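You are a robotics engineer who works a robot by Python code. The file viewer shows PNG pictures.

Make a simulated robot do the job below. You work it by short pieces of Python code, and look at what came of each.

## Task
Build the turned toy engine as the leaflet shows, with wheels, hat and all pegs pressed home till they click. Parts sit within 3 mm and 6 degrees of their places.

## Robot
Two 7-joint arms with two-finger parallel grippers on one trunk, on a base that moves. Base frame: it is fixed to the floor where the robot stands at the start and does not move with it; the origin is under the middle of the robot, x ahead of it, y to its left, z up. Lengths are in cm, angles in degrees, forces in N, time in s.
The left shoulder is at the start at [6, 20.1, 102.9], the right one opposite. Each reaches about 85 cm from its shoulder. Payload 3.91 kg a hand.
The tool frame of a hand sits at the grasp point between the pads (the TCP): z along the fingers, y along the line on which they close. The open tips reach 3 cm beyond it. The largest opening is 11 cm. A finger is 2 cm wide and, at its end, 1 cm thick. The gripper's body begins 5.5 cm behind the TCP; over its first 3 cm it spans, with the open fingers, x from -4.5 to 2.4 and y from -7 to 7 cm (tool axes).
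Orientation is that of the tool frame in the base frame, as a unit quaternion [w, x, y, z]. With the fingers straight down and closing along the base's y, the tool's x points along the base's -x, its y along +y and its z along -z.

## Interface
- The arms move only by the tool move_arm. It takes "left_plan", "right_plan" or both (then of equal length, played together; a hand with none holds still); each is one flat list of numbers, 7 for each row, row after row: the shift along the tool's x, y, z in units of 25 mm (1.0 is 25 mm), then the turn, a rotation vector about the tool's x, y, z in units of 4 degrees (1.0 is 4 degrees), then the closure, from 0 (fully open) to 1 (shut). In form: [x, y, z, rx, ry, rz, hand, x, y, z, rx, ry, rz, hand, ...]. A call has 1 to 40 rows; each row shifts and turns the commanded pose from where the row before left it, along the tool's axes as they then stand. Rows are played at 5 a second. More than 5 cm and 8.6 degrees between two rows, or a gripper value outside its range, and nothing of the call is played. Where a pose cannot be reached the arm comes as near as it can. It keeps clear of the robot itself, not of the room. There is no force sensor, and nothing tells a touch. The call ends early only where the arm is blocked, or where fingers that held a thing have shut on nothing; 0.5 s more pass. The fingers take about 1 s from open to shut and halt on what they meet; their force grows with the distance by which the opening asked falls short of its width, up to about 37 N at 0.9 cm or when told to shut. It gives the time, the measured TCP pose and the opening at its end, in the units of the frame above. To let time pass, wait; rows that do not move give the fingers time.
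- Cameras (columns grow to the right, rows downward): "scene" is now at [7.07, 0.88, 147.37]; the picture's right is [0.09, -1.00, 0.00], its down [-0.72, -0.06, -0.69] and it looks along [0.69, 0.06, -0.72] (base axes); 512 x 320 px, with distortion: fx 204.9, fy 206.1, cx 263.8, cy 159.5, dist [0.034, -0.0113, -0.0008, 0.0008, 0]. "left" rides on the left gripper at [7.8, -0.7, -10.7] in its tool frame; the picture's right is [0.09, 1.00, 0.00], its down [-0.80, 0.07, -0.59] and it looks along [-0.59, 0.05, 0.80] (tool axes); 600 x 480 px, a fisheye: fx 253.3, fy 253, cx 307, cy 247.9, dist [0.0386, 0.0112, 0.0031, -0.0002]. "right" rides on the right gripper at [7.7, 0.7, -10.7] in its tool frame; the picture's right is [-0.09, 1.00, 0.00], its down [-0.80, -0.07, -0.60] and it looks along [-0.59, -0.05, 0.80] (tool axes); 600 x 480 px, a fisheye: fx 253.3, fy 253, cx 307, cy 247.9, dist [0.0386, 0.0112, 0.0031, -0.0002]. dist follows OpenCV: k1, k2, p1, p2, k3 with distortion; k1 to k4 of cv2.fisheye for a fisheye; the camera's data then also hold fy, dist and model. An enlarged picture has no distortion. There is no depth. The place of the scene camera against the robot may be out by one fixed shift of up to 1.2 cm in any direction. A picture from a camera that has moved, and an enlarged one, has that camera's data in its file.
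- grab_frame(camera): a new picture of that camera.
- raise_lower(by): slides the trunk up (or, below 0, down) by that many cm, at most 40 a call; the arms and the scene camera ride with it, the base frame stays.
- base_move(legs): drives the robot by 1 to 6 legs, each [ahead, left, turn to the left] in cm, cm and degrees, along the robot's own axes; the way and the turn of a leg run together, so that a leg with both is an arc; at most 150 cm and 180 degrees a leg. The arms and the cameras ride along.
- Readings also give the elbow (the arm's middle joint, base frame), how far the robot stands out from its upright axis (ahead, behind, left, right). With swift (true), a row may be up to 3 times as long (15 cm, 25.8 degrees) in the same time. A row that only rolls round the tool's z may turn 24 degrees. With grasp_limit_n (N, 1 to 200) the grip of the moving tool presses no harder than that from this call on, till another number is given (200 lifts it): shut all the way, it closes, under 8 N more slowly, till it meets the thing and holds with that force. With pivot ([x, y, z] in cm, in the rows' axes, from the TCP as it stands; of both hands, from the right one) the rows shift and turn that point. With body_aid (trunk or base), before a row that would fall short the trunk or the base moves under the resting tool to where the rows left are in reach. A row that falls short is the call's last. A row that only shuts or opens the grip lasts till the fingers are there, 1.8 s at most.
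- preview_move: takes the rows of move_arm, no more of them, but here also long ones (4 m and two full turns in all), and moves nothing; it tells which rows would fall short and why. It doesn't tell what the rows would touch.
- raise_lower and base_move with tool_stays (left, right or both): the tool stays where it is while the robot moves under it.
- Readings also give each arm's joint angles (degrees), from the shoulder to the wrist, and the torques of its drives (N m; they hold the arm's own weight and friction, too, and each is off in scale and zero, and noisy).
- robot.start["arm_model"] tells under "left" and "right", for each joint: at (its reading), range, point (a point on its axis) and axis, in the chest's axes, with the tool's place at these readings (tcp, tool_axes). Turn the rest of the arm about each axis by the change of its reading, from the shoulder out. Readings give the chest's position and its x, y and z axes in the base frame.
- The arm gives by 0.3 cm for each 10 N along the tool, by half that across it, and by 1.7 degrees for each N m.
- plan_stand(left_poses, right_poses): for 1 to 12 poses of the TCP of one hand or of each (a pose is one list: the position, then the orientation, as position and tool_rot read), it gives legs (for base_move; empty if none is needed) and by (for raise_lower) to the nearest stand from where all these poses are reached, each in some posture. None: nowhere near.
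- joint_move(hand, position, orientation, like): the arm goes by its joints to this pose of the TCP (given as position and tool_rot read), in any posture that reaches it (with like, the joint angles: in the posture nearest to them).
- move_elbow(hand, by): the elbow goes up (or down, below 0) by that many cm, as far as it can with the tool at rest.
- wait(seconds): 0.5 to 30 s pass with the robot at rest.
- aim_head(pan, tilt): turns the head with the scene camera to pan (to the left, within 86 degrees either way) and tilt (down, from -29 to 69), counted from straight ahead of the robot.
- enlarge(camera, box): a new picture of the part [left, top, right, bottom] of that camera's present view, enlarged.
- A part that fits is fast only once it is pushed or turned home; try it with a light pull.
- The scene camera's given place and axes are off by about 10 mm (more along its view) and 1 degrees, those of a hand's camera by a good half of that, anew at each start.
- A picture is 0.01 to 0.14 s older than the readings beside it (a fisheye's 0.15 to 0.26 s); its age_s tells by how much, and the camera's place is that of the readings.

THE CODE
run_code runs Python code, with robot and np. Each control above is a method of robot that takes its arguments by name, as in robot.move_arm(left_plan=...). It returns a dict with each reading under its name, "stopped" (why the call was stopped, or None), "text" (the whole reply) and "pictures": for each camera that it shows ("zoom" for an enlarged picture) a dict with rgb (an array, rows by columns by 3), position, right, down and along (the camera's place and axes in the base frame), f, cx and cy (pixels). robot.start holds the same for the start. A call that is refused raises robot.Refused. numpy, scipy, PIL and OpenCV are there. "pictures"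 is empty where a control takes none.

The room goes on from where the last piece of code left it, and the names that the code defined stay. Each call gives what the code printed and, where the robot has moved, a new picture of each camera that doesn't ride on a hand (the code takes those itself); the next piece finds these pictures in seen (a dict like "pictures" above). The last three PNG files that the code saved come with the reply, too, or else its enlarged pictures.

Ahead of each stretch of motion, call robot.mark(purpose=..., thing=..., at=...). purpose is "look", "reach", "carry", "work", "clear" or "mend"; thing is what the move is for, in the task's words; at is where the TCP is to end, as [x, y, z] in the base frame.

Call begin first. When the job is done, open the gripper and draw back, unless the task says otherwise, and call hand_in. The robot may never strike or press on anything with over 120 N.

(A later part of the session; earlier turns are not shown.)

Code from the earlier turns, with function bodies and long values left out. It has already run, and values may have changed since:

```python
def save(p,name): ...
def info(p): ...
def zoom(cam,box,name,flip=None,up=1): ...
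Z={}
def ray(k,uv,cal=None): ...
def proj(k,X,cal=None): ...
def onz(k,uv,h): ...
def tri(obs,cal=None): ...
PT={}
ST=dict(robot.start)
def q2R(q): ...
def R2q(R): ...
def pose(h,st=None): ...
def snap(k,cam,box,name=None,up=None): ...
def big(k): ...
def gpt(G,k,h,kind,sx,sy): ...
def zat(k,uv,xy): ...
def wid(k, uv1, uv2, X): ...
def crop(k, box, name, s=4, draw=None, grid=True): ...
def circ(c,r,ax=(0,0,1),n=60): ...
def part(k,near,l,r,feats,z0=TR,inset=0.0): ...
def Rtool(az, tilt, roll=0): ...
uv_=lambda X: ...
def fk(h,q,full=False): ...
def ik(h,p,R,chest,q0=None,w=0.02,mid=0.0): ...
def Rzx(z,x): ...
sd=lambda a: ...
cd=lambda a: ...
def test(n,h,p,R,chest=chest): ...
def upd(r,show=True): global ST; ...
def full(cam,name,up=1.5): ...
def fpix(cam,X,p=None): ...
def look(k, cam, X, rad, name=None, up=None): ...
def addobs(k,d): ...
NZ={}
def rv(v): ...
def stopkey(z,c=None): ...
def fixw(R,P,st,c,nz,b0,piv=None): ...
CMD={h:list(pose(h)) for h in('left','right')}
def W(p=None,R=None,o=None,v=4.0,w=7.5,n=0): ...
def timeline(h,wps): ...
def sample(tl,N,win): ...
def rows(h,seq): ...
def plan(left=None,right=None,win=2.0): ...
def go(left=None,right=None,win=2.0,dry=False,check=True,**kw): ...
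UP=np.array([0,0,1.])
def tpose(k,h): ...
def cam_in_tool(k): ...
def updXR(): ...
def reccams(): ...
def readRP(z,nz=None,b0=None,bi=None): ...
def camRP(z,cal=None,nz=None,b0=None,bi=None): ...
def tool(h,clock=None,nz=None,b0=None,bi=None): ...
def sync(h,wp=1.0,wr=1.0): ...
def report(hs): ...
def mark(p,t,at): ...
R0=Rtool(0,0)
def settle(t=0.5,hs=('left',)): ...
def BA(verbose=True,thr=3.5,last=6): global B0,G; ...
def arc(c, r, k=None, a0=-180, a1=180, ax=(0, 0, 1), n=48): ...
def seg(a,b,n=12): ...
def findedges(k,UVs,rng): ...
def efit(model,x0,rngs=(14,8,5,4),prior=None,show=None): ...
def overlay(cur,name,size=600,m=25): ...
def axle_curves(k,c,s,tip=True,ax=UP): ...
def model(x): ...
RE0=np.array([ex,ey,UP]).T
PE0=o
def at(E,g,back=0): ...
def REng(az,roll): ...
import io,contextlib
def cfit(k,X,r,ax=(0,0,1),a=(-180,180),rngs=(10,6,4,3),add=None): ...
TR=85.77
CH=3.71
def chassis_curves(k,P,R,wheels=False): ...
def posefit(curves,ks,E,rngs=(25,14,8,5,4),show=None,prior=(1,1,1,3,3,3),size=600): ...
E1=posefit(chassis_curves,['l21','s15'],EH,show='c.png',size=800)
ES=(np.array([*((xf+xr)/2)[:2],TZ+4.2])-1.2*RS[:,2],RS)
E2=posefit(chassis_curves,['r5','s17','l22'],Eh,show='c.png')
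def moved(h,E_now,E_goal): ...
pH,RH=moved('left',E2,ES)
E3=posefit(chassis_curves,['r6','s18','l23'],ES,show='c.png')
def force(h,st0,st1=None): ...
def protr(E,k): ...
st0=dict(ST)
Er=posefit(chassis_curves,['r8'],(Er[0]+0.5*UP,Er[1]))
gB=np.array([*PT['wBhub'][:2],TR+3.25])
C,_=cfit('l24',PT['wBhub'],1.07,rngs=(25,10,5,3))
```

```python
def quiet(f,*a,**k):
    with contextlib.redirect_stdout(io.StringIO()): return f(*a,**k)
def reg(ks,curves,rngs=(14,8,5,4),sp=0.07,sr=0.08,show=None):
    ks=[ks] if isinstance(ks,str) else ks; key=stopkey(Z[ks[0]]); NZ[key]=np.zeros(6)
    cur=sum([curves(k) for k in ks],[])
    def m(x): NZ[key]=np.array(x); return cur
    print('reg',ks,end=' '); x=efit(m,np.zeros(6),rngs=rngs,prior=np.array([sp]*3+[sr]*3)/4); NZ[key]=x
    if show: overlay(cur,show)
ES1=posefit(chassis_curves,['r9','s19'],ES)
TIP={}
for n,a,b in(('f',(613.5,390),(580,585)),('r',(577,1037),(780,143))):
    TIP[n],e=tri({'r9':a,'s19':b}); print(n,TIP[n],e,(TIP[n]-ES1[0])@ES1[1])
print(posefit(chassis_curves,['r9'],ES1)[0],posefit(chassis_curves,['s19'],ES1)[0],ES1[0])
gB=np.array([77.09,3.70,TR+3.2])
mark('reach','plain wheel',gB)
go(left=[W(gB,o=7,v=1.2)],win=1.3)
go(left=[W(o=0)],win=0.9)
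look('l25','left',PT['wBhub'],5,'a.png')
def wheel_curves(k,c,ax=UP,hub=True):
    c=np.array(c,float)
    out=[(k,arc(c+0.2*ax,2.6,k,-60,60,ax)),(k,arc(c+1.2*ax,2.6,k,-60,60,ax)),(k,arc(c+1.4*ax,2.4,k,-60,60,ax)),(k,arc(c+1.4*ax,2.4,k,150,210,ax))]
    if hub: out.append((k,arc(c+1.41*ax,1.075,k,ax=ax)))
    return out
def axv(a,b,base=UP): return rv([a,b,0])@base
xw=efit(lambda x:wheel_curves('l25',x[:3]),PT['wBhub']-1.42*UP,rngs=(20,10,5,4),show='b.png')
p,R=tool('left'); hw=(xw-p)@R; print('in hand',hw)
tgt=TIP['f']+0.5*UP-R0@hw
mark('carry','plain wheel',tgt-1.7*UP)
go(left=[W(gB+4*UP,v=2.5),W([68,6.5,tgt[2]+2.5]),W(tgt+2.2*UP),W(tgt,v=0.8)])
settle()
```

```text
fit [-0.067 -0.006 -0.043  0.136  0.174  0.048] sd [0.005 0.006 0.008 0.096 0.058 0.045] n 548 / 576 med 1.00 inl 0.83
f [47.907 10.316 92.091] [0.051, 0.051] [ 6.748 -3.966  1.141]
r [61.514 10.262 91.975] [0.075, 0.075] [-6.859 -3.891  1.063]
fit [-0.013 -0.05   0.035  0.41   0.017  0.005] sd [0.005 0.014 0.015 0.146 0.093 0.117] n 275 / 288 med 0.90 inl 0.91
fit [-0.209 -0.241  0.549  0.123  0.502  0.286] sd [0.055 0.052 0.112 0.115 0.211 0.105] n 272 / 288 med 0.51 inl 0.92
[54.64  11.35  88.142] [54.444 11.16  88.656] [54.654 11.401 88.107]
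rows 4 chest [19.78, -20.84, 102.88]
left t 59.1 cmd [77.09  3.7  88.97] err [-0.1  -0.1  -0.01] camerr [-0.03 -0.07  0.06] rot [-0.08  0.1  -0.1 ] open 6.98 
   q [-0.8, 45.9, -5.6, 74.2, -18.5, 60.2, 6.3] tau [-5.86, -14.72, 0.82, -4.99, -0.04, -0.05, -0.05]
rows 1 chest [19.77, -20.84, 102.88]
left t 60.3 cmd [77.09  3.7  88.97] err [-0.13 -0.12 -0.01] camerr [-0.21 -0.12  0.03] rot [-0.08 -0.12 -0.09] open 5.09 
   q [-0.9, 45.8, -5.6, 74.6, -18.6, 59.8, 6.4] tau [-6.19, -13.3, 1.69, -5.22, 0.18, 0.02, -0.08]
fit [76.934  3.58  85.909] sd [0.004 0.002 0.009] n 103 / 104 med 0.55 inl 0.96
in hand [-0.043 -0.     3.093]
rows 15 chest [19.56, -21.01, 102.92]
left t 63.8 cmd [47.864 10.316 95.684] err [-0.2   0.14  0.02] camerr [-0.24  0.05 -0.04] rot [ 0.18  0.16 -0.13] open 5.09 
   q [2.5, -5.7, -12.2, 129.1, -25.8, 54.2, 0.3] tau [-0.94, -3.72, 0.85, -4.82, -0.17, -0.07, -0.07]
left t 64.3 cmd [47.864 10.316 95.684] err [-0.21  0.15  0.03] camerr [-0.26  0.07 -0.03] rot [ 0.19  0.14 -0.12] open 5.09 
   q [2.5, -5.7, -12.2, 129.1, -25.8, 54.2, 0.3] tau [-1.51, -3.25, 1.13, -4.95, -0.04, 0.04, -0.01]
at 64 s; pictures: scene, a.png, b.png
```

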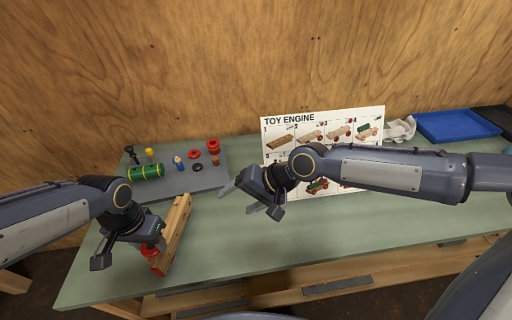

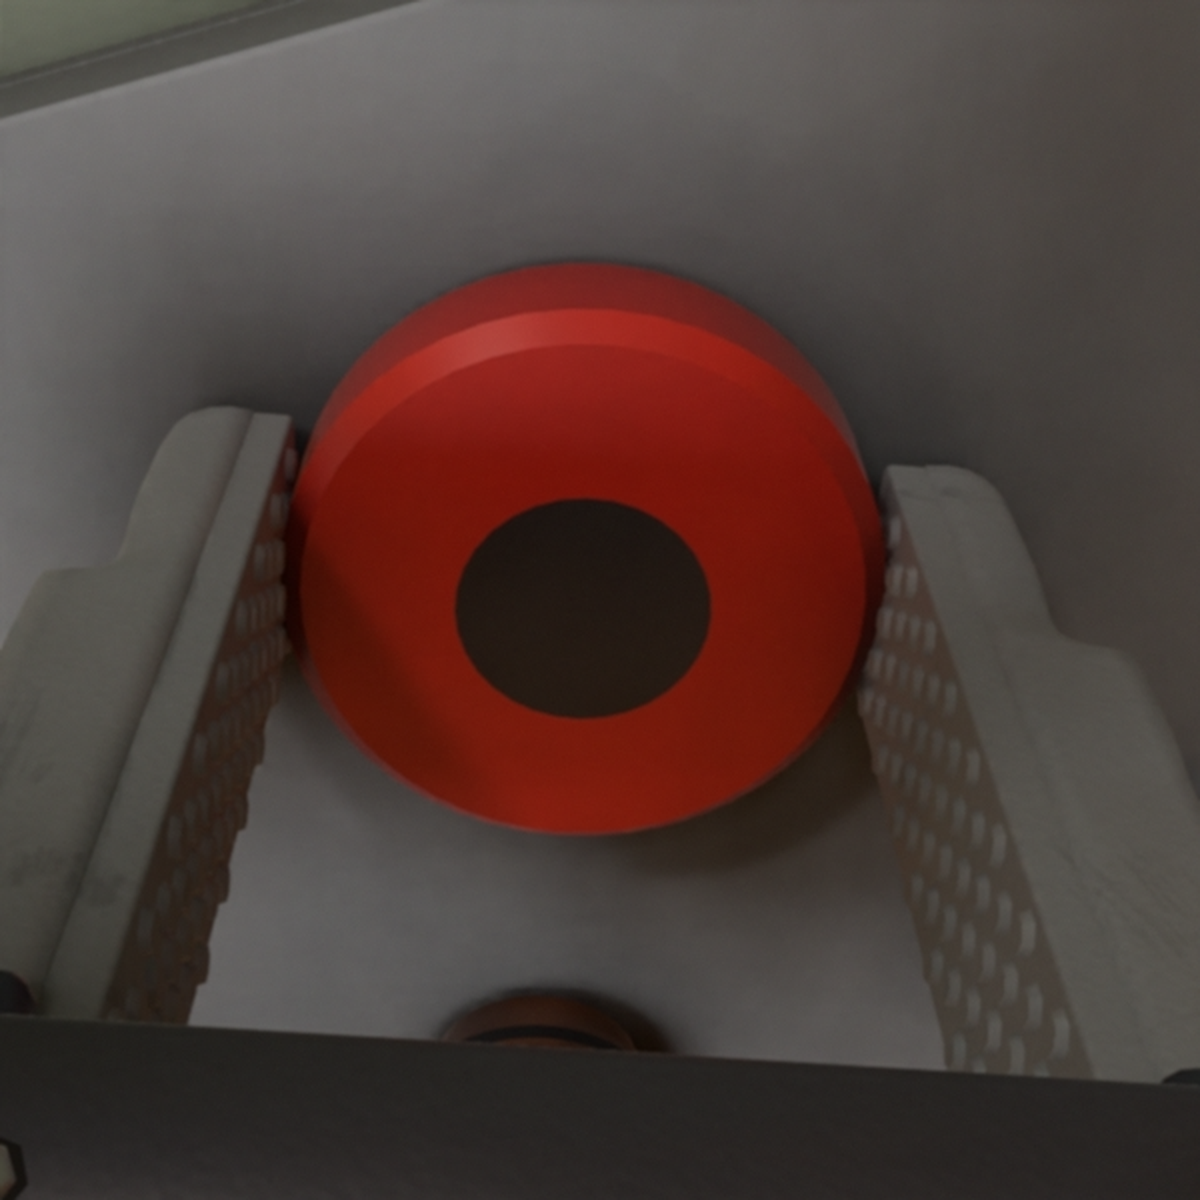

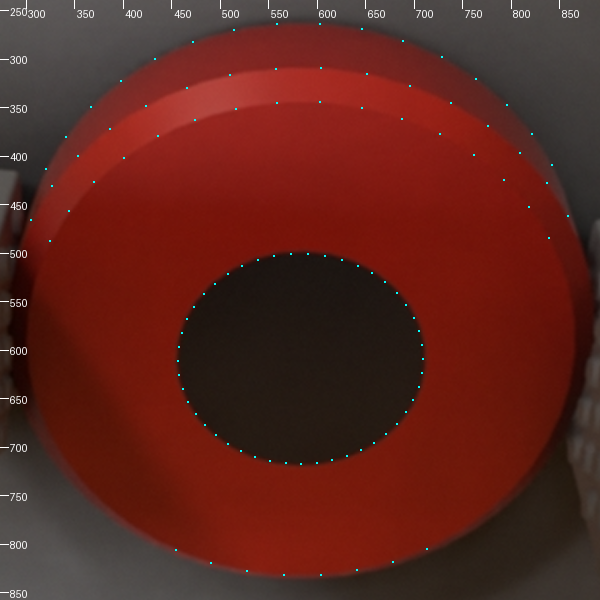

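```python
look('r10','right',ES[0]+1*UP,12,'a.png')
look('s20','scene',ES[0]+2*UP,11)
look('l26','left',TIP['f']+[-1.5,0,0],6,'b.png')
def side_curves(k,E):
    P,R=E; T=lambda X:P+np.array(X,float)@R.T
    return [(k,T(seg(a,b,14))) for a,b in [([9.95,-2.8,0.2],[9.95,-2.8,2.0]),([11.2,-2.8,2.35],[11.2,-2.8,3.6]),([8.8,-2.8,CH],[11,-2.8,CH]),([8.6,-2.8,0],[9.8,-2.8,0]),([10.1,-2.8,2.2],[11.1,-2.8,2.2])]]
for k in('r9','s19','r10','s20'): reg(k,lambda k:chassis_curves(k,*ES1))
for n,a,b in(('f',(613.5,390),(580,585)),('r',(577,1037),(780,143))):
    TIP[n],e=tri({'r9':a,'s19':b}); print(n,TIP[n],e,(TIP[n]-ES1[0])@ES1[1],onz('r9',a,92.13),onz('s19',b,92.13))
reg('l26',lambda k:side_curves(k,ES1),rngs=(20,10,5,4))
x0=tool('left')[0]+tool('left')[1]@hw; print(x0)
xl=efit(lambda x:wheel_curves('l26',x),x0)
xa=efit(lambda x:wheel_curves('l26',x)+wheel_curves('r10',x)+[('r10',arc(x+1.2*UP,2.6,'r10',40,110)),('r10',arc(x+1.2*UP,2.6,'r10',-110,-40))],x0)
overlay(wheel_curves('l26',xa)+side_curves('l26',ES1)+wheel_curves('r10',xa)+[('r10',arc(xa+1.2*UP,2.6))]+wheel_curves('s20',xa),'c.png')
```

```text
reg ['r9'] fit [ 0.009  0.052  0.    -0.003  0.002 -0.008] sd [0.013 0.015 0.011 0.019 0.017 0.02 ] n 276 / 288 med 0.87 inl 0.87
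reg ['s19'] fit [ 0.011  0.007 -0.182  0.055 -0.002 -0.012] sd [0.022 0.022 0.063 0.032 0.018 0.022] n 274 / 288 med 0.51 inl 0.92
reg ['r10'] fit [ 0.008  0.05   0.007  0.005  0.008 -0.018] sd [0.018 0.016 0.012 0.02  0.02  0.03 ] n 258 / 288 med 0.55 inl 0.78
reg ['s20'] fit [ 0.006  0.006 -0.147  0.042  0.003 -0.013] sd [0.017 0.02  0.058 0.031 0.017 0.023] n 260 / 288 med 0.51 inl 0.92
f [47.894 10.291 92.118] [0.019, 0.019] [ 6.761 -3.993  1.166] [47.88  10.253 92.13 ] [47.908 10.296 92.13 ]
r [61.453 10.212 92.023] [0.04, 0.04] [-6.799 -3.939  1.113] [61.339 10.026 92.13 ] [61.435 10.163 92.13 ]
reg ['l26'] fit [-0.098 -0.095  0.274  0.001 -0.    -0.01 ] sd [0.009 0.007 0.023 0.02  0.02  0.028] n 68 / 70 med 0.79 inl 0.91
[47.542 10.296 92.84 ]
fit [47.558 10.287 92.818] sd [0.005 0.003 0.01 ] n 104 / 104 med 0.50 inl 0.97
fit [47.621 10.29  92.66 ] sd [0.003 0.004 0.006] n 181 / 226 med 1.08 inl 0.70
at 64 s; pictures: a.png, b.png, c.png
```

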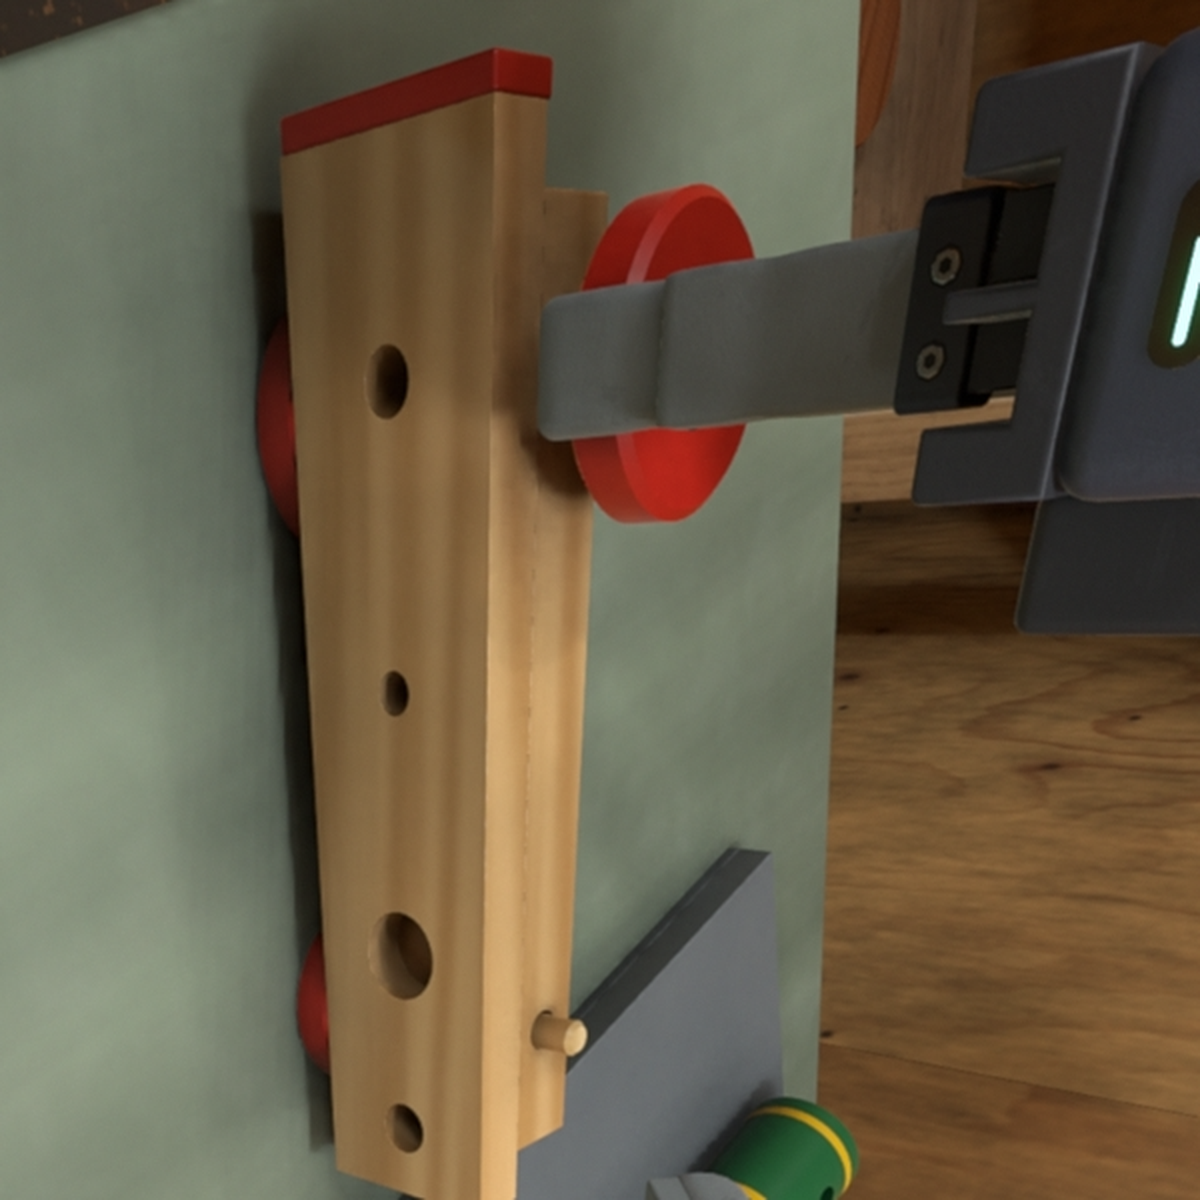

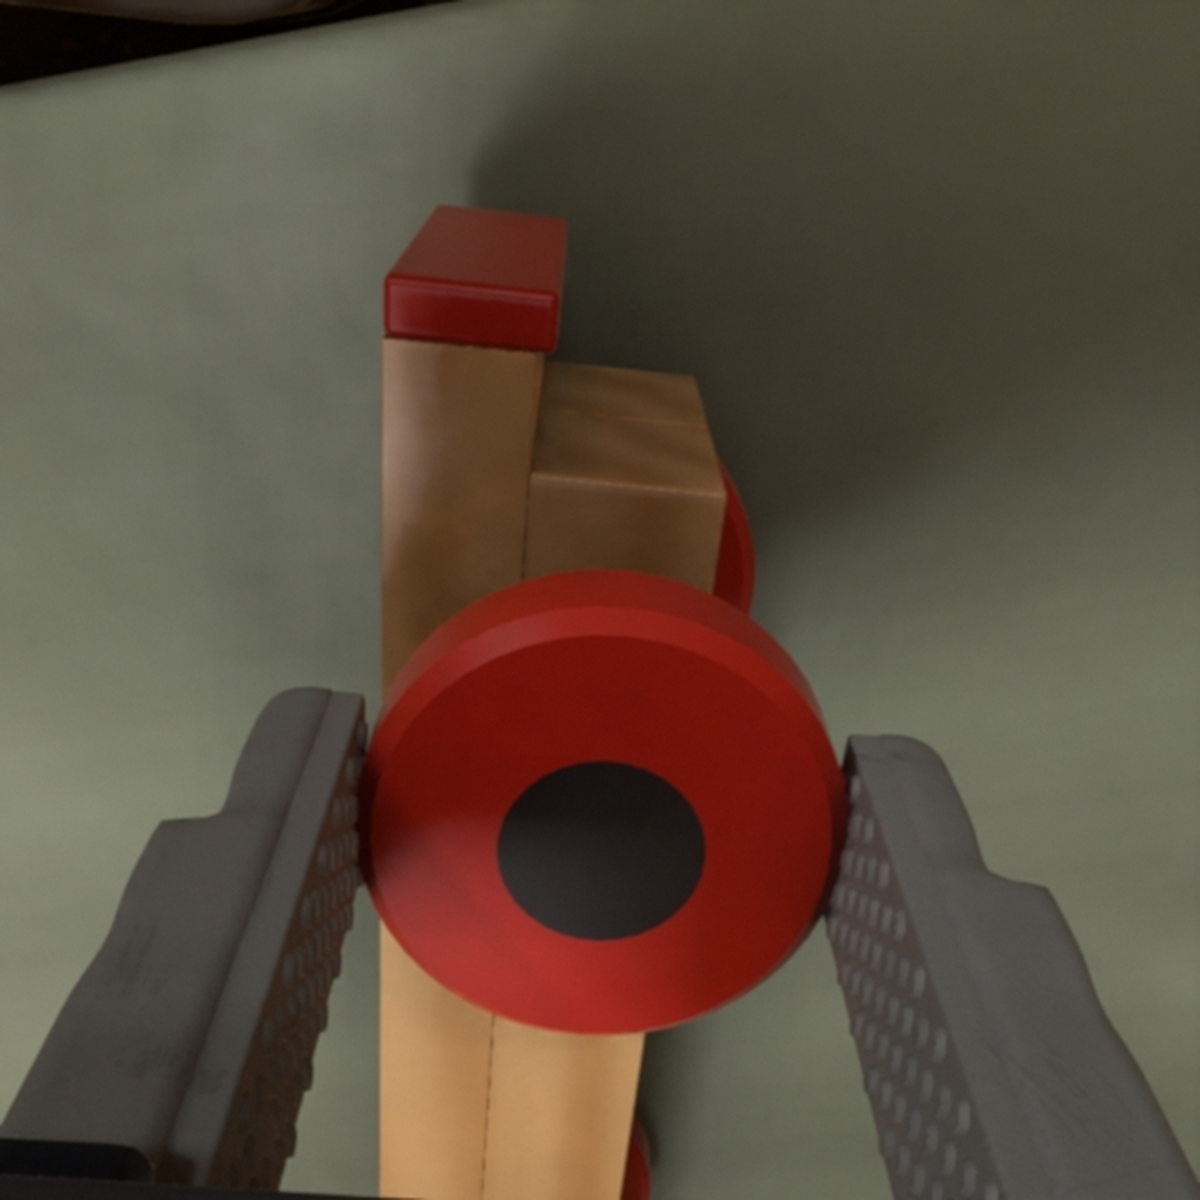

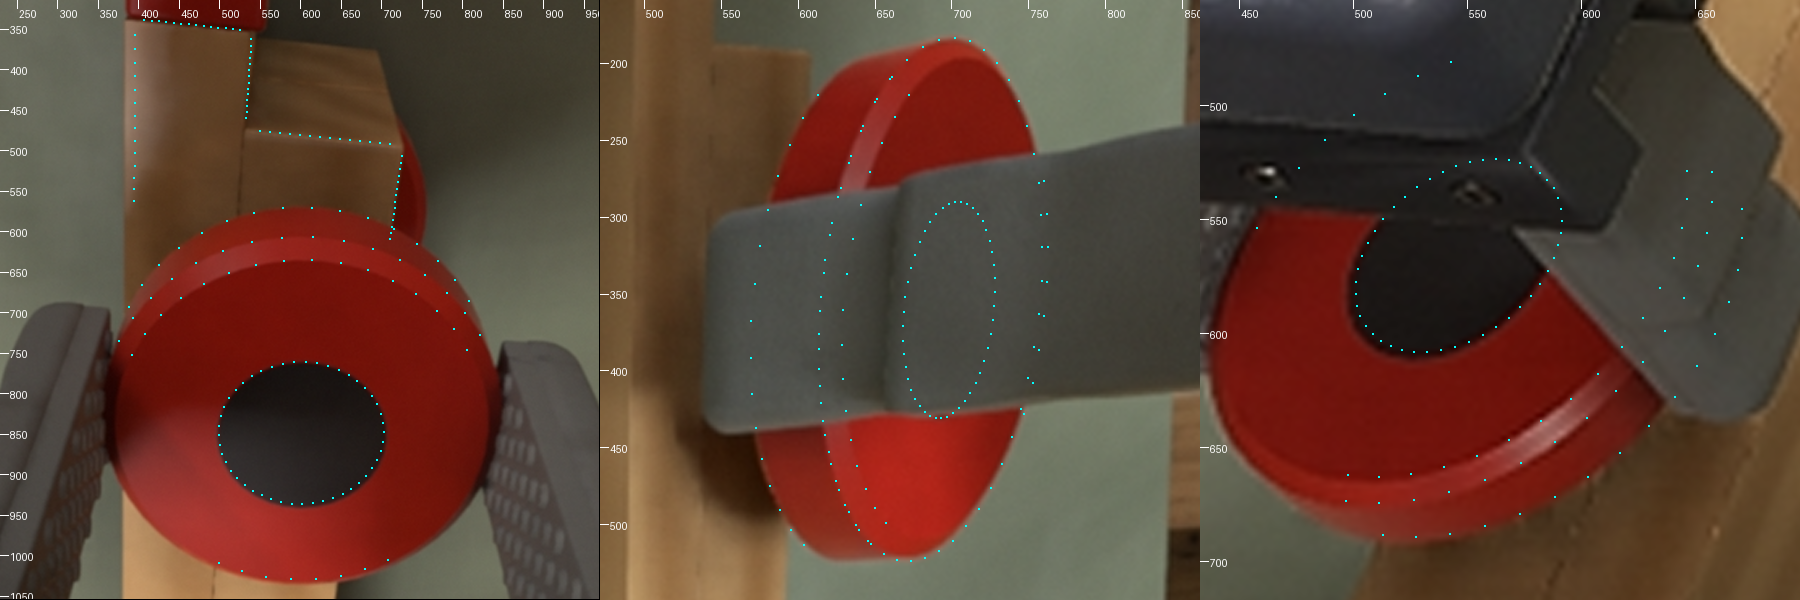

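```python
SH=dict(CH=3.8,AH=1.2,ST=2.2,HW=2.8,F=11.2,B=-11.4,LF=9.95,LB=-9.95,h1=7.3,h2=1.5,h3=-4.6,h4=-9.4)
def chassis_curves(k,P,R,wheels=False,S=None,tops=(0,1,2,3)):
    S=S or SH; CH=S['CH']; w=S['HW']
    C=(camRP(Z[k])[1]-P)@R; T=lambda X:P+np.array(X,float)@R.T; out=[]
    if C[2]>CH+1:
        for i,(s,r) in enumerate(((S['h1'],0.62),(S['h2'],0.47),(S['h3'],1.12),(S['h4'],0.72))):
            if i in tops: out.append(arc(T([s,0,CH]),r,k,ax=R[:,2],n=30))
    for sy,r in((1,0.70),(-1,0.53)):
        if C[1]*sy>3.8 and not wheels:
            for s in(6.8,-6.8): out.append(arc(T([s,w*sy,S['AH']]),r,k,ax=R[:,1],n=30))
        if C[1]*sy>w or C[2]>CH: out.append(T(seg([-11.2,w*sy,CH],[11,w*sy,CH],40)))
        if C[1]*sy>w or C[2]<0: out.append(T(seg([-9.7 if not wheels else -4,w*sy,0],[9.7 if not wheels else 4,w*sy,0],30)))
        if C[1]*sy>w+1:
            out+=[T(seg([a,w*sy,0.2],[a,w*sy,2.0],8)) for a in(S['LF'],S['LB'])]+[T(seg([a,w*sy,2.4],[a,w*sy,3.6],8)) for a in(S['F'],S['B'])]
            out+=[T(seg([10.1,w*sy,S['ST']],[11.1,w*sy,S['ST']],6)),T(seg([-10.1,w*sy,S['ST']],[-11.2,w*sy,S['ST']],6))]
    if C[2]>CH: out+=[T(seg([S['B'],-2.6,CH],[S['B'],2.6,CH])),T(seg([S['F'],-2.6,CH],[S['F'],2.6,CH]))]
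    Rc,Pc=camRP(Z[k])
    return [(k,X) for X in out if ((X-Pc)@Rc[:,2]).min()>0.5]
NZ.pop(stopkey(Z['l26']),None)
VW={'l21':E1,'s15':E1,'r5':E2,'s17':E2,'l22':E2,'r9':ES1,'s19':ES1,'l26':ES1,'s7':(PE0,RE0),'r1':(PE0,RE0),'l10':(PE0,RE0)}
EV={k:quiet(posefit,chassis_curves,[k],E,prior=(0.05,0.05,0.05,0.2,0.2,0.2),rngs=(16,10,6,4)) for k,E in VW.items()}
sk=list(SH)
def model(x):
    S=dict(zip(sk,x[:len(sk)])); out=[]
    for i,k in enumerate(EV):
        y=x[len(sk)+6*i:len(sk)+6*i+6]; out+=chassis_curves(k,EV[k][0]+y[:3],rv(y[3:])@EV[k][1],S=S)
    return out
x=quiet(efit,model,np.concatenate([[SH[a] for a in sk],np.zeros(6*len(EV))]),rngs=(8,5,4),prior=np.concatenate([[0.3]*len(sk),[0.05,0.05,0.05,0.2,0.2,0.2]*len(EV)]))
print(dict(zip(sk,np.round(x[:len(sk)],3)))); overlay(model(x),'a.png')
```

```text
{'CH': np.float64(3.805), 'AH': np.float64(1.219), 'ST': np.float64(2.188), 'HW': np.float64(2.795), 'F': np.float64(11.199), 'B': np.float64(-11.411), 'LF': np.float64(9.988), 'LB': np.float64(-9.991), 'h1': np.float64(7.298), 'h2': np.float64(1.495), 'h3': np.float64(-4.603), 'h4': np.float64(-9.409)}
at 64 s; pictures: none, as the robot has not moved
```

```python
SH.update(LF=10.0,LB=-10.0,AH=1.21); CH=3.8; TZ=83.92
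def side_curves(k,E):
    P,R=E; T=lambda X:P+np.array(X,float)@R.T
    return [(k,T(seg(a,b,14))) for a,b in [([10,-2.8,0.2],[10,-2.8,2.0]),([11.2,-2.8,2.35],[11.2,-2.8,3.6]),([8.8,-2.8,CH],[11,-2.8,CH]),([8.6,-2.8,0],[9.8,-2.8,0]),([10.1,-2.8,2.2],[11.1,-2.8,2.2]),([10,2.8,0.2],[10,2.8,2.0]),([10,2.6,0],[10,-2.6,0]),([0,-2.8,0],[2.2,-2.8,0]),([0,-2.8,CH],[3,-2.8,CH])]]
for k in('r9','s19','r10','s20'): NZ.pop(stopkey(Z[k]),None)
ES1=posefit(chassis_curves,['r9','s19'],ES1,rngs=(10,6,4,4))
for k in('r9','s19','r10','s20'): reg(k,lambda k:chassis_curves(k,*ES1))
for n,a,b in(('f',(613.5,390),(580,585)),('r',(577,1037),(780,143))):
    TIP[n],e=tri({'r9':a,'s19':b}); print(n,TIP[n],e,(TIP[n]-ES1[0])@ES1[1])
reg('l26',lambda k:side_curves(k,ES1),rngs=(20,10,5,4))
x0=tool('left')[0]+tool('left')[1]@hw; print(x0)
xl=efit(lambda x:wheel_curves('l26',x),x0)
def wheel_side(k,x): return [(k,arc(x+1.2*UP,2.6,k,a,b)) for a,b in((35,140),(-140,-35))]+[(k,arc(x+0.2*UP,2.6,k,a,b)) for a,b in((35,85),(-85,-35))]
xa=efit(lambda x:wheel_curves('l26',x)+wheel_side('r10',x),x0)
overlay(wheel_curves('l26',xa)+side_curves('l26',ES1)+wheel_side('r10',xa)+wheel_curves('s20',xa),'c.png')
print('need',TIP['f']-xa)
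```

```text
fit [ 0.006  0.106 -0.055 -0.076 -0.056 -0.004] sd [0.004 0.005 0.008 0.077 0.047 0.041] n 673 / 716 med 0.94 inl 0.90
reg ['r9'] fit [ 0.01   0.039 -0.025  0.005 -0.024  0.003] sd [0.016 0.014 0.013 0.021 0.025 0.018] n 336 / 358 med 0.49 inl 0.94
reg ['s19'] fit [ 0.008  0.039 -0.093 -0.001  0.026 -0.003] sd [0.022 0.028 0.039 0.019 0.026 0.015] n 339 / 358 med 0.46 inl 0.96
reg ['r10'] fit [ 0.017  0.047 -0.022  0.001 -0.003 -0.003] sd [0.014 0.014 0.013 0.02  0.017 0.018] n 317 / 358 med 0.50 inl 0.88
reg ['s20'] fit [ 0.003  0.018 -0.083  0.005  0.027  0.004] sd [0.018 0.031 0.045 0.021 0.024 0.015] n 332 / 358 med 0.48 inl 0.92
f [47.898 10.332 92.062] [0.019, 0.019] [ 6.758 -3.997  1.237]
r [61.474 10.245 91.979] [0.038, 0.038] [-6.818 -3.942  1.191]
reg ['l26'] fit [ 0.017 -0.012  0.004  0.161  0.295  0.105] sd [0.014 0.024 0.012 0.083 0.044 0.025] n 124 / 126 med 0.42 inl 0.94
[47.585 10.434 92.532]
fit [47.613 10.422 92.498] sd [0.005 0.003 0.01 ] n 104 / 104 med 0.49 inl 0.98
fit [47.608 10.423 92.51 ] sd [0.003 0.003 0.006] n 144 / 144 med 0.51 inl 0.97
need [ 0.29  -0.091 -0.448]
at 64 s; pictures: c.png
```

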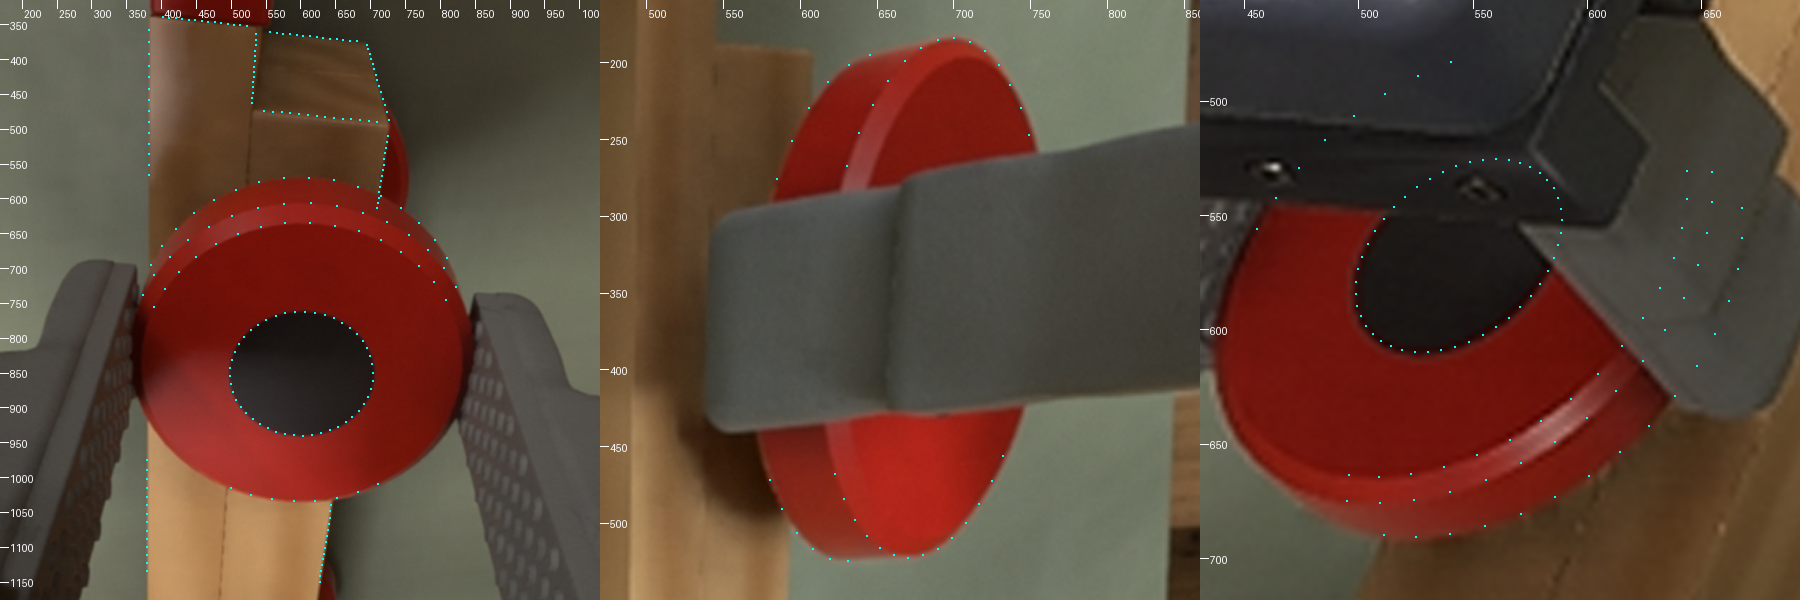

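```python
cnt=[100]
def nk(c): cnt[0]+=1; return c[0]+str(cnt[0])
def meas_wheel(tip,sidef=side_curves,name='a.png'):
    kr,kl=nk('r'),nk('l')
    look(kr,'right',ES[0]+1*UP,12); look(kl,'left',tip+[-1.5,0,0],6)
    quiet(reg,kr,lambda k:chassis_curves(k,*ES1)); reg(kl,lambda k:sidef(k,ES1),rngs=(20,10,5,4))
    x0=tool('left')[0]+tool('left')[1]@hw
    xl=efit(lambda x:wheel_curves(kl,x),x0)
    xa=efit(lambda x:wheel_curves(kl,x)+wheel_side(kr,x),xl)
    overlay(wheel_curves(kl,xa)+sidef(kl,ES1)+wheel_side(kr,xa),name)
    print('need',tip-xa); return tip-xa
p=CMD['left'][0]+[0.25,-0.08,-0.28]
mark('carry','plain wheel',p-1.3*UP)
go(left=[W(p,n=1)],win=0.9); settle()
d=meas_wheel(TIP['f'])
```

```text
rows 2 chest [19.57, -21.01, 102.92]
left t 64.9 cmd [48.114 10.236 95.404] err [-0.23  0.06  0.03] camerr [-0.1   0.04  0.02] rot [ 0.09  0.28 -0.14] open 5.09 
   q [2.5, -4.8, -12.1, 128.9, -25.8, 53.6, 0.6] tau [-1.6, -3.63, 1.19, -4.71, -0.08, -0.03, -0.02]
left t 65.4 cmd [48.114 10.236 95.404] err [-0.25  0.06  0.04] camerr [-0.12  0.04  0.03] rot [ 0.09  0.24 -0.15] open 5.09 
   q [2.5, -4.9, -12.1, 128.9, -25.8, 53.6, 0.6] tau [-1.38, -3.65, 1.13, -4.69, -0.06, 0.06, -0.02]
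reg ['l102'] fit [-0.087 -0.053 -0.023  0.304  0.195  0.139] sd [0.014 0.029 0.016 0.101 0.047 0.027] n 126 / 126 med 0.45 inl 0.97
fit [47.92  10.312 92.253] sd [0.005 0.003 0.01 ] n 104 / 104 med 0.48 inl 1.00
fit [47.915 10.311 92.264] sd [0.003 0.002 0.006] n 144 / 144 med 0.50 inl 0.95
need [-0.018  0.02  -0.202]
at 65 s; pictures: scene, a.png
```

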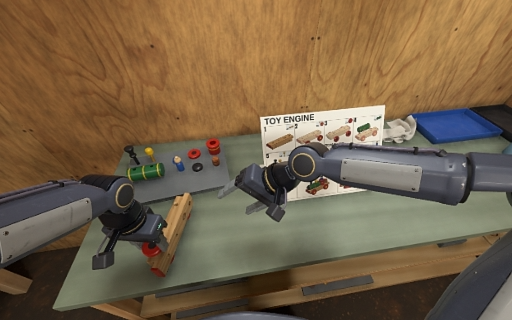

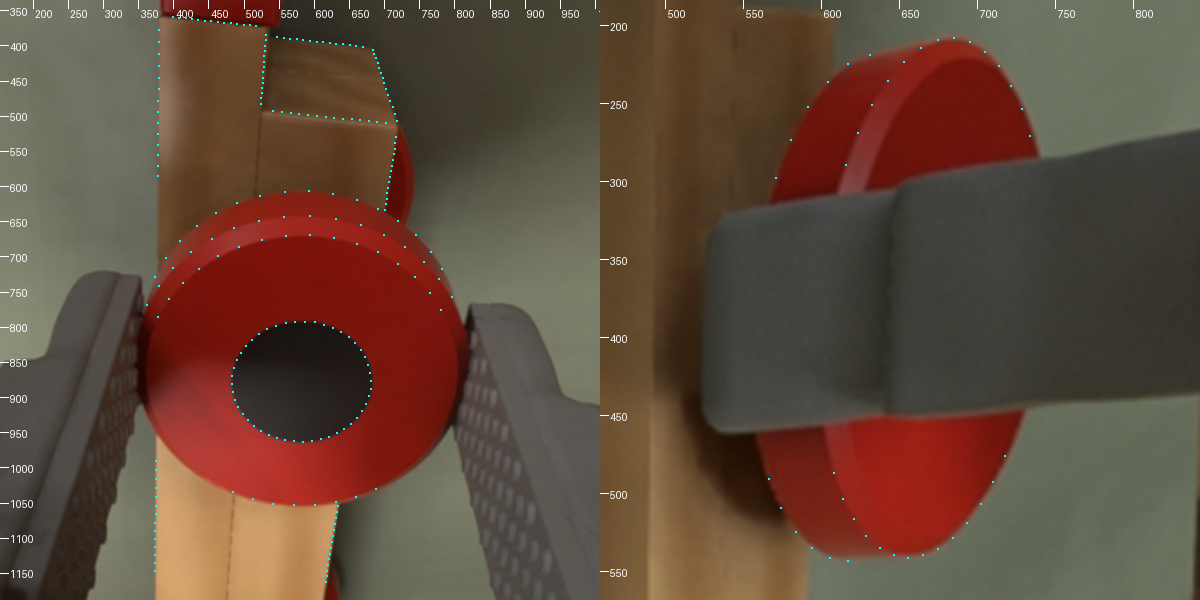

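```python
st0=dict(ST); pT=CMD['left'][0]+[-0.03,0.02,-0.2]
mark('work','plain wheel',pT-1.2*UP)
go(left=[W(pT-1.2*UP,v=0.35)],win=1); settle(); print(force('left',st0))
d=meas_wheel(TIP['f'])
```

```text
rows 6 chest [19.52, -21.02, 102.93]
left t 66.9 cmd [48.084 10.256 94.004] err [-0.01 -0.01  0.25] camerr [-0.23 -0.04  0.29] rot [ 0.25  0.24 -0.1 ] open 5.09 
   q [3.0, -3.1, -12.6, 129.9, -26.5, 50.7, 1.0] tau [-0.84, -2.09, 0.7, -3.81, 0.06, -0.42, -0.1]
left t 67.4 cmd [48.084 10.256 94.004] err [-0.01 -0.    0.25] camerr [-0.22 -0.04  0.28] rot [ 0.18  0.23 -0.08] open 5.09 
   q [3.1, -3.1, -12.7, 129.9, -26.4, 50.7, 0.8] tau [-1.35, -2.52, 0.76, -3.5, 0.01, -0.35, -0.04]
[ 1.9 -0.5 -7.6]
reg ['l104'] fit [ 0.056  0.174 -0.057  0.01   0.246 -0.229] sd [0.013 0.008 0.015 0.029 0.046 0.026] n 124 / 126 med 0.38 inl 0.95
fit [47.93  10.363 91.057] sd [0.005 0.002 0.011] n 102 / 104 med 0.48 inl 1.00
fit [47.923 10.362 91.073] sd [0.003 0.002 0.005] n 142 / 144 med 0.50 inl 0.99
need [-0.025 -0.03   0.988]
at 67 s; pictures: scene, a.png
```

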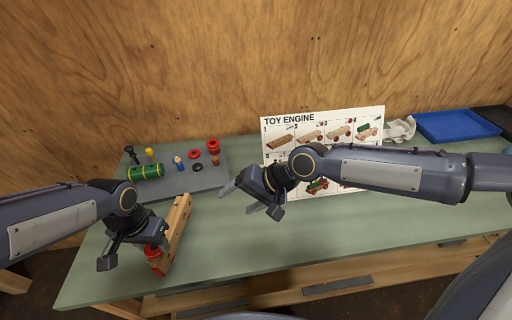

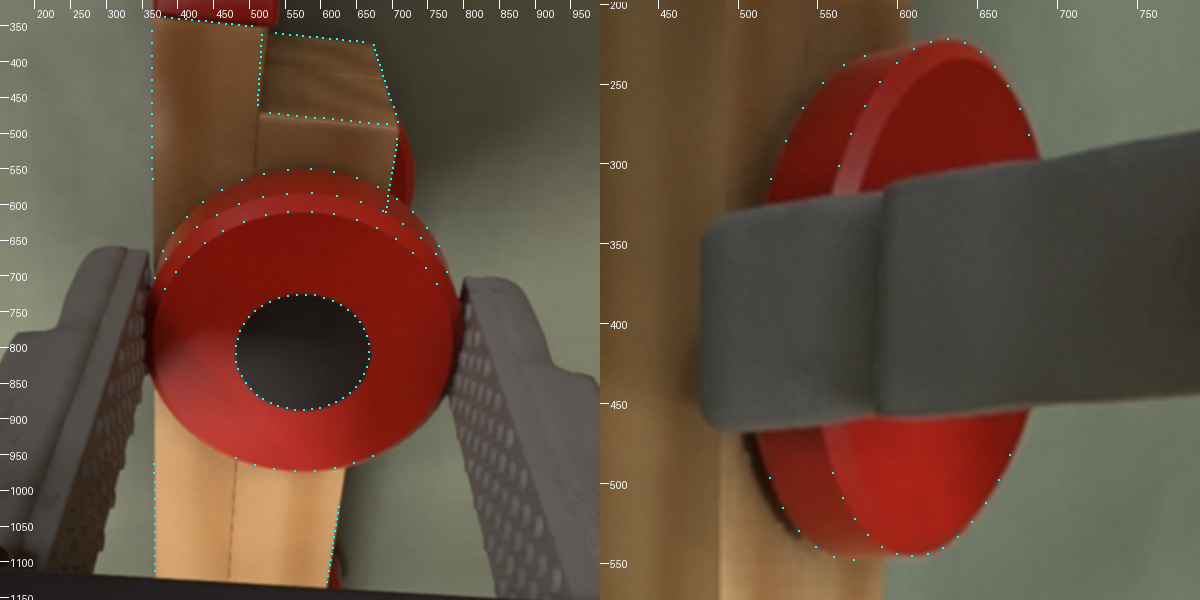

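```python
go(left=[W(pT-2.2*UP,v=0.3)],win=1); settle(); print(force('left',st0))
d=meas_wheel(TIP['f'])
```

```text
rows 5 chest [19.53, -21.12, 103.01]
left t 68.7 cmd [48.084 10.256 93.004] err [-0.02 -0.05  1.06] camerr [-0.04 -0.05  0.96] rot [ 0.15 -0.04 -0.18] open 5.09 
   q [3.3, -2.3, -12.9, 130.1, -26.5, 49.5, 0.8] tau [-0.86, 1.41, 0.05, -0.33, 0.14, -0.81, 0.05]
left t 69.2 cmd [48.084 10.256 93.004] err [-0.01 -0.06  1.06] camerr [-0.03 -0.06  0.96] rot [ 0.13 -0.05 -0.15] open 5.09 
   q [3.2, -2.3, -12.9, 130.1, -26.5, 49.5, 0.8] tau [-0.44, 1.07, -0.18, -0.45, 0.23, -0.75, -0.04]
[  3.8  -1.7 -24.5]
reg ['l106'] fit [-0.036  0.203 -0.047  0.002  0.419 -0.324] sd [0.012 0.006 0.014 0.02  0.045 0.026] n 123 / 126 med 0.07 inl 0.96
fit [47.936 10.356 91.05 ] sd [0.006 0.003 0.011] n 103 / 104 med 0.48 inl 1.00
fit [47.926 10.355 91.07 ] sd [0.003 0.002 0.006] n 143 / 144 med 0.50 inl 0.99
need [-0.029 -0.024  0.992]
at 69 s; pictures: scene, a.png
```

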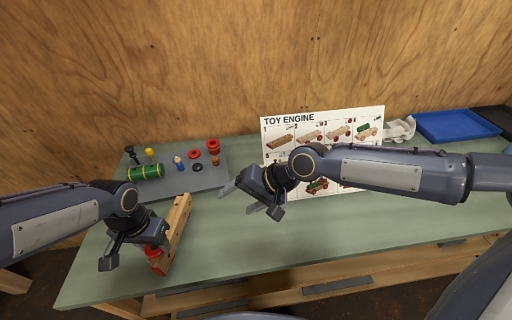

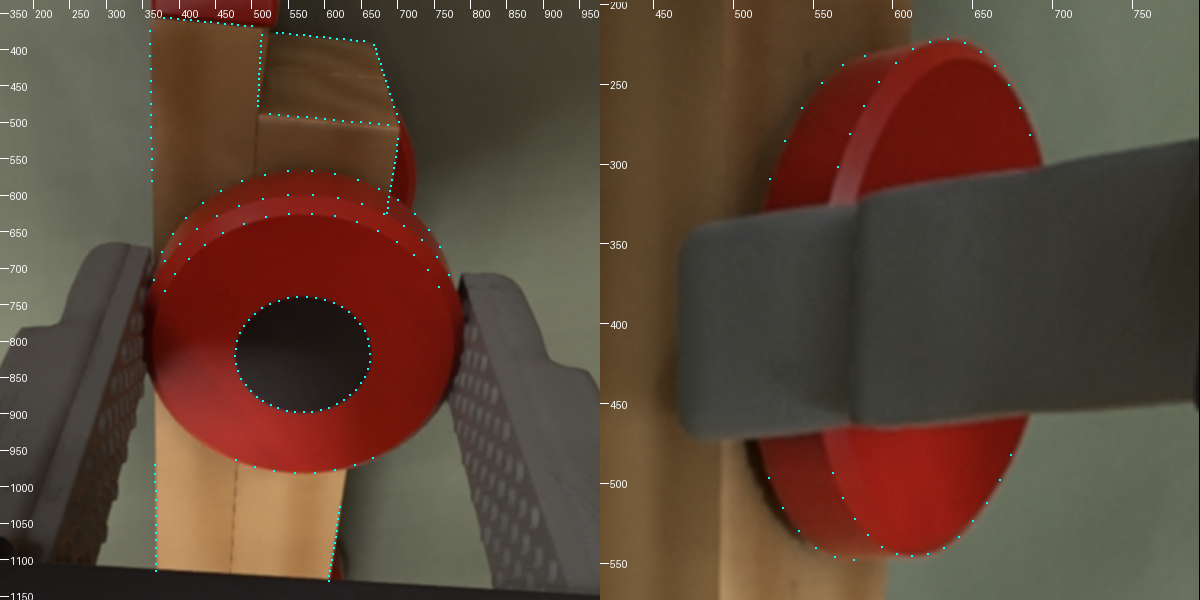

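```python
pN=CMD['left'][0]+1.0*UP
mark('work','light pull on the plain wheel',pN+0.5*UP)
go(left=[W(pN+0.5*UP,v=0.5)],win=1); settle(); print(force('left',st0))
kr=nk('r'); look(kr,'right',ES[0]+1*UP,12,'a.png')
E=posefit(chassis_curves,[kr],ES1)
```

```text
rows 4 chest [19.72, -21.04, 102.99]
left t 70.2 cmd [48.084 10.256 94.504] err [-0.    0.04  0.07] camerr [-0.03 -0.05  0.17] rot [ 0.14  0.27 -0.21] open 5.09 
   q [2.9, -3.4, -12.5, 129.5, -26.1, 51.5, 0.8] tau [-1.66, -4.23, 1.34, -5.06, 0.0, -0.2, -0.1]
left t 70.7 cmd [48.084 10.256 94.504] err [-0.01  0.07  0.12] camerr [-0.03 -0.03  0.22] rot [ 0.12  0.21 -0.19] open 5.09 
   q [2.9, -3.5, -12.5, 129.5, -26.1, 51.5, 0.7] tau [-1.51, -4.02, 0.85, -4.91, -0.12, -0.05, -0.02]
[ 0.5  0.5 -0.1]
fit [-0.046 -0.175  0.191 -0.015 -0.043  0.342] sd [0.004 0.012 0.011 0.088 0.077 0.093] n 322 / 358 med 0.50 inl 0.89
at 71 s; pictures: scene, a.png
```

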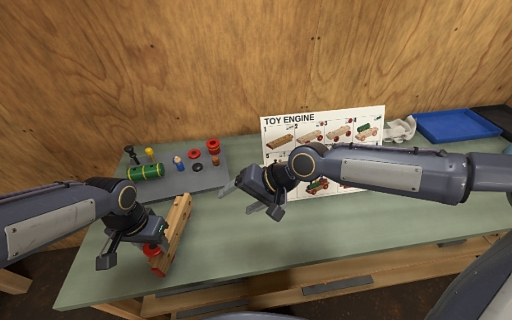

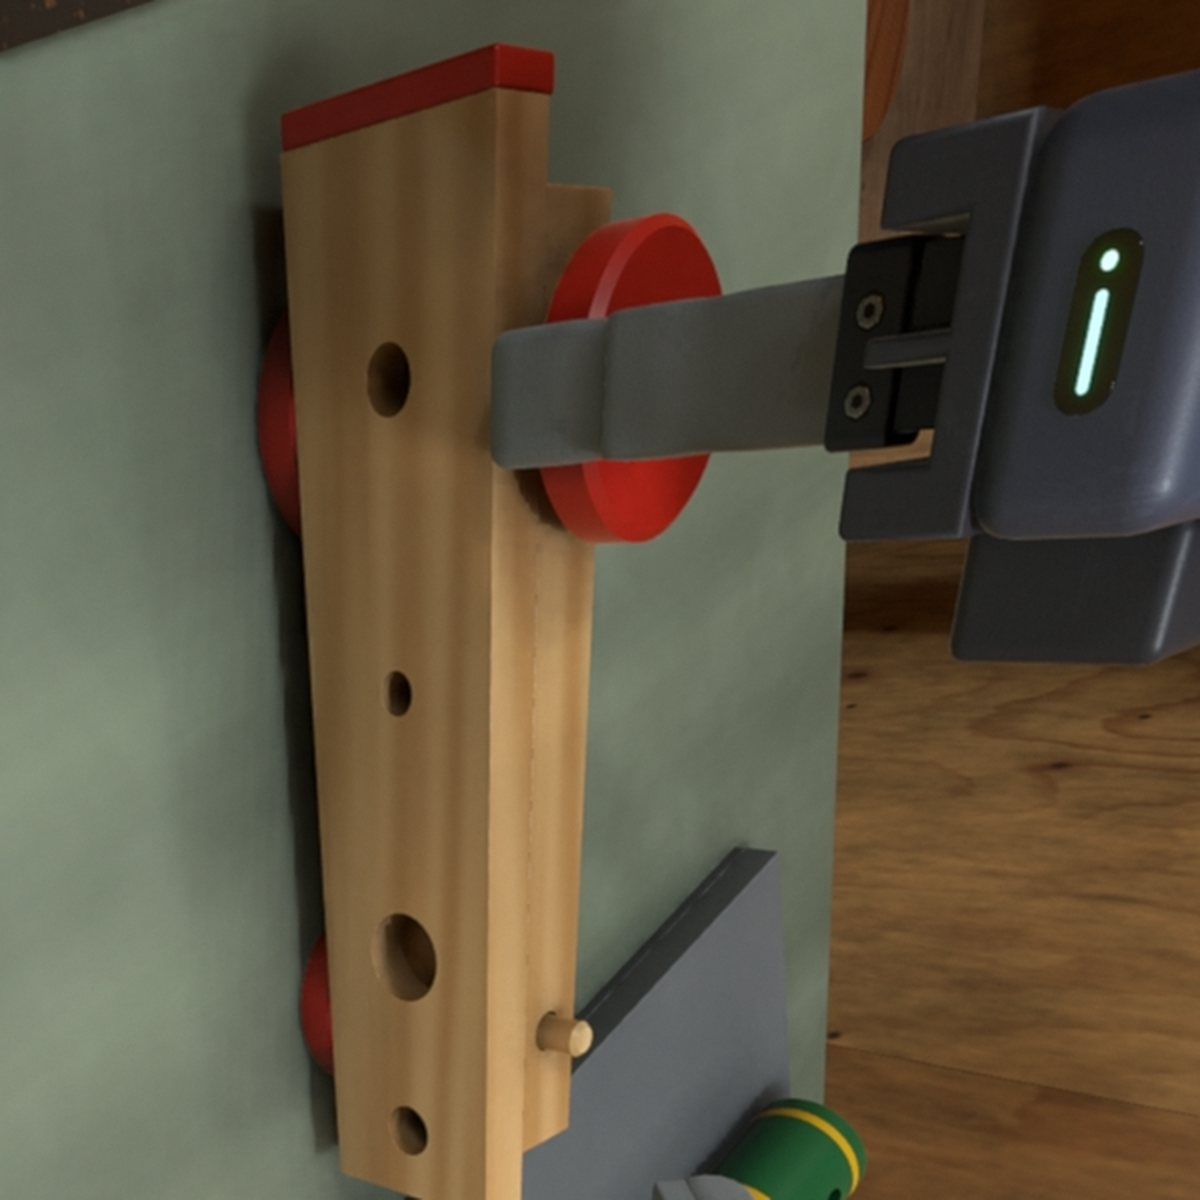

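```python
full('right','a.png'); full('left','b.png')
snap('s21','scene',[300,150,400,205],'c.png')
```

```text
at 71 s; pictures: a.png, b.png, c.png
```

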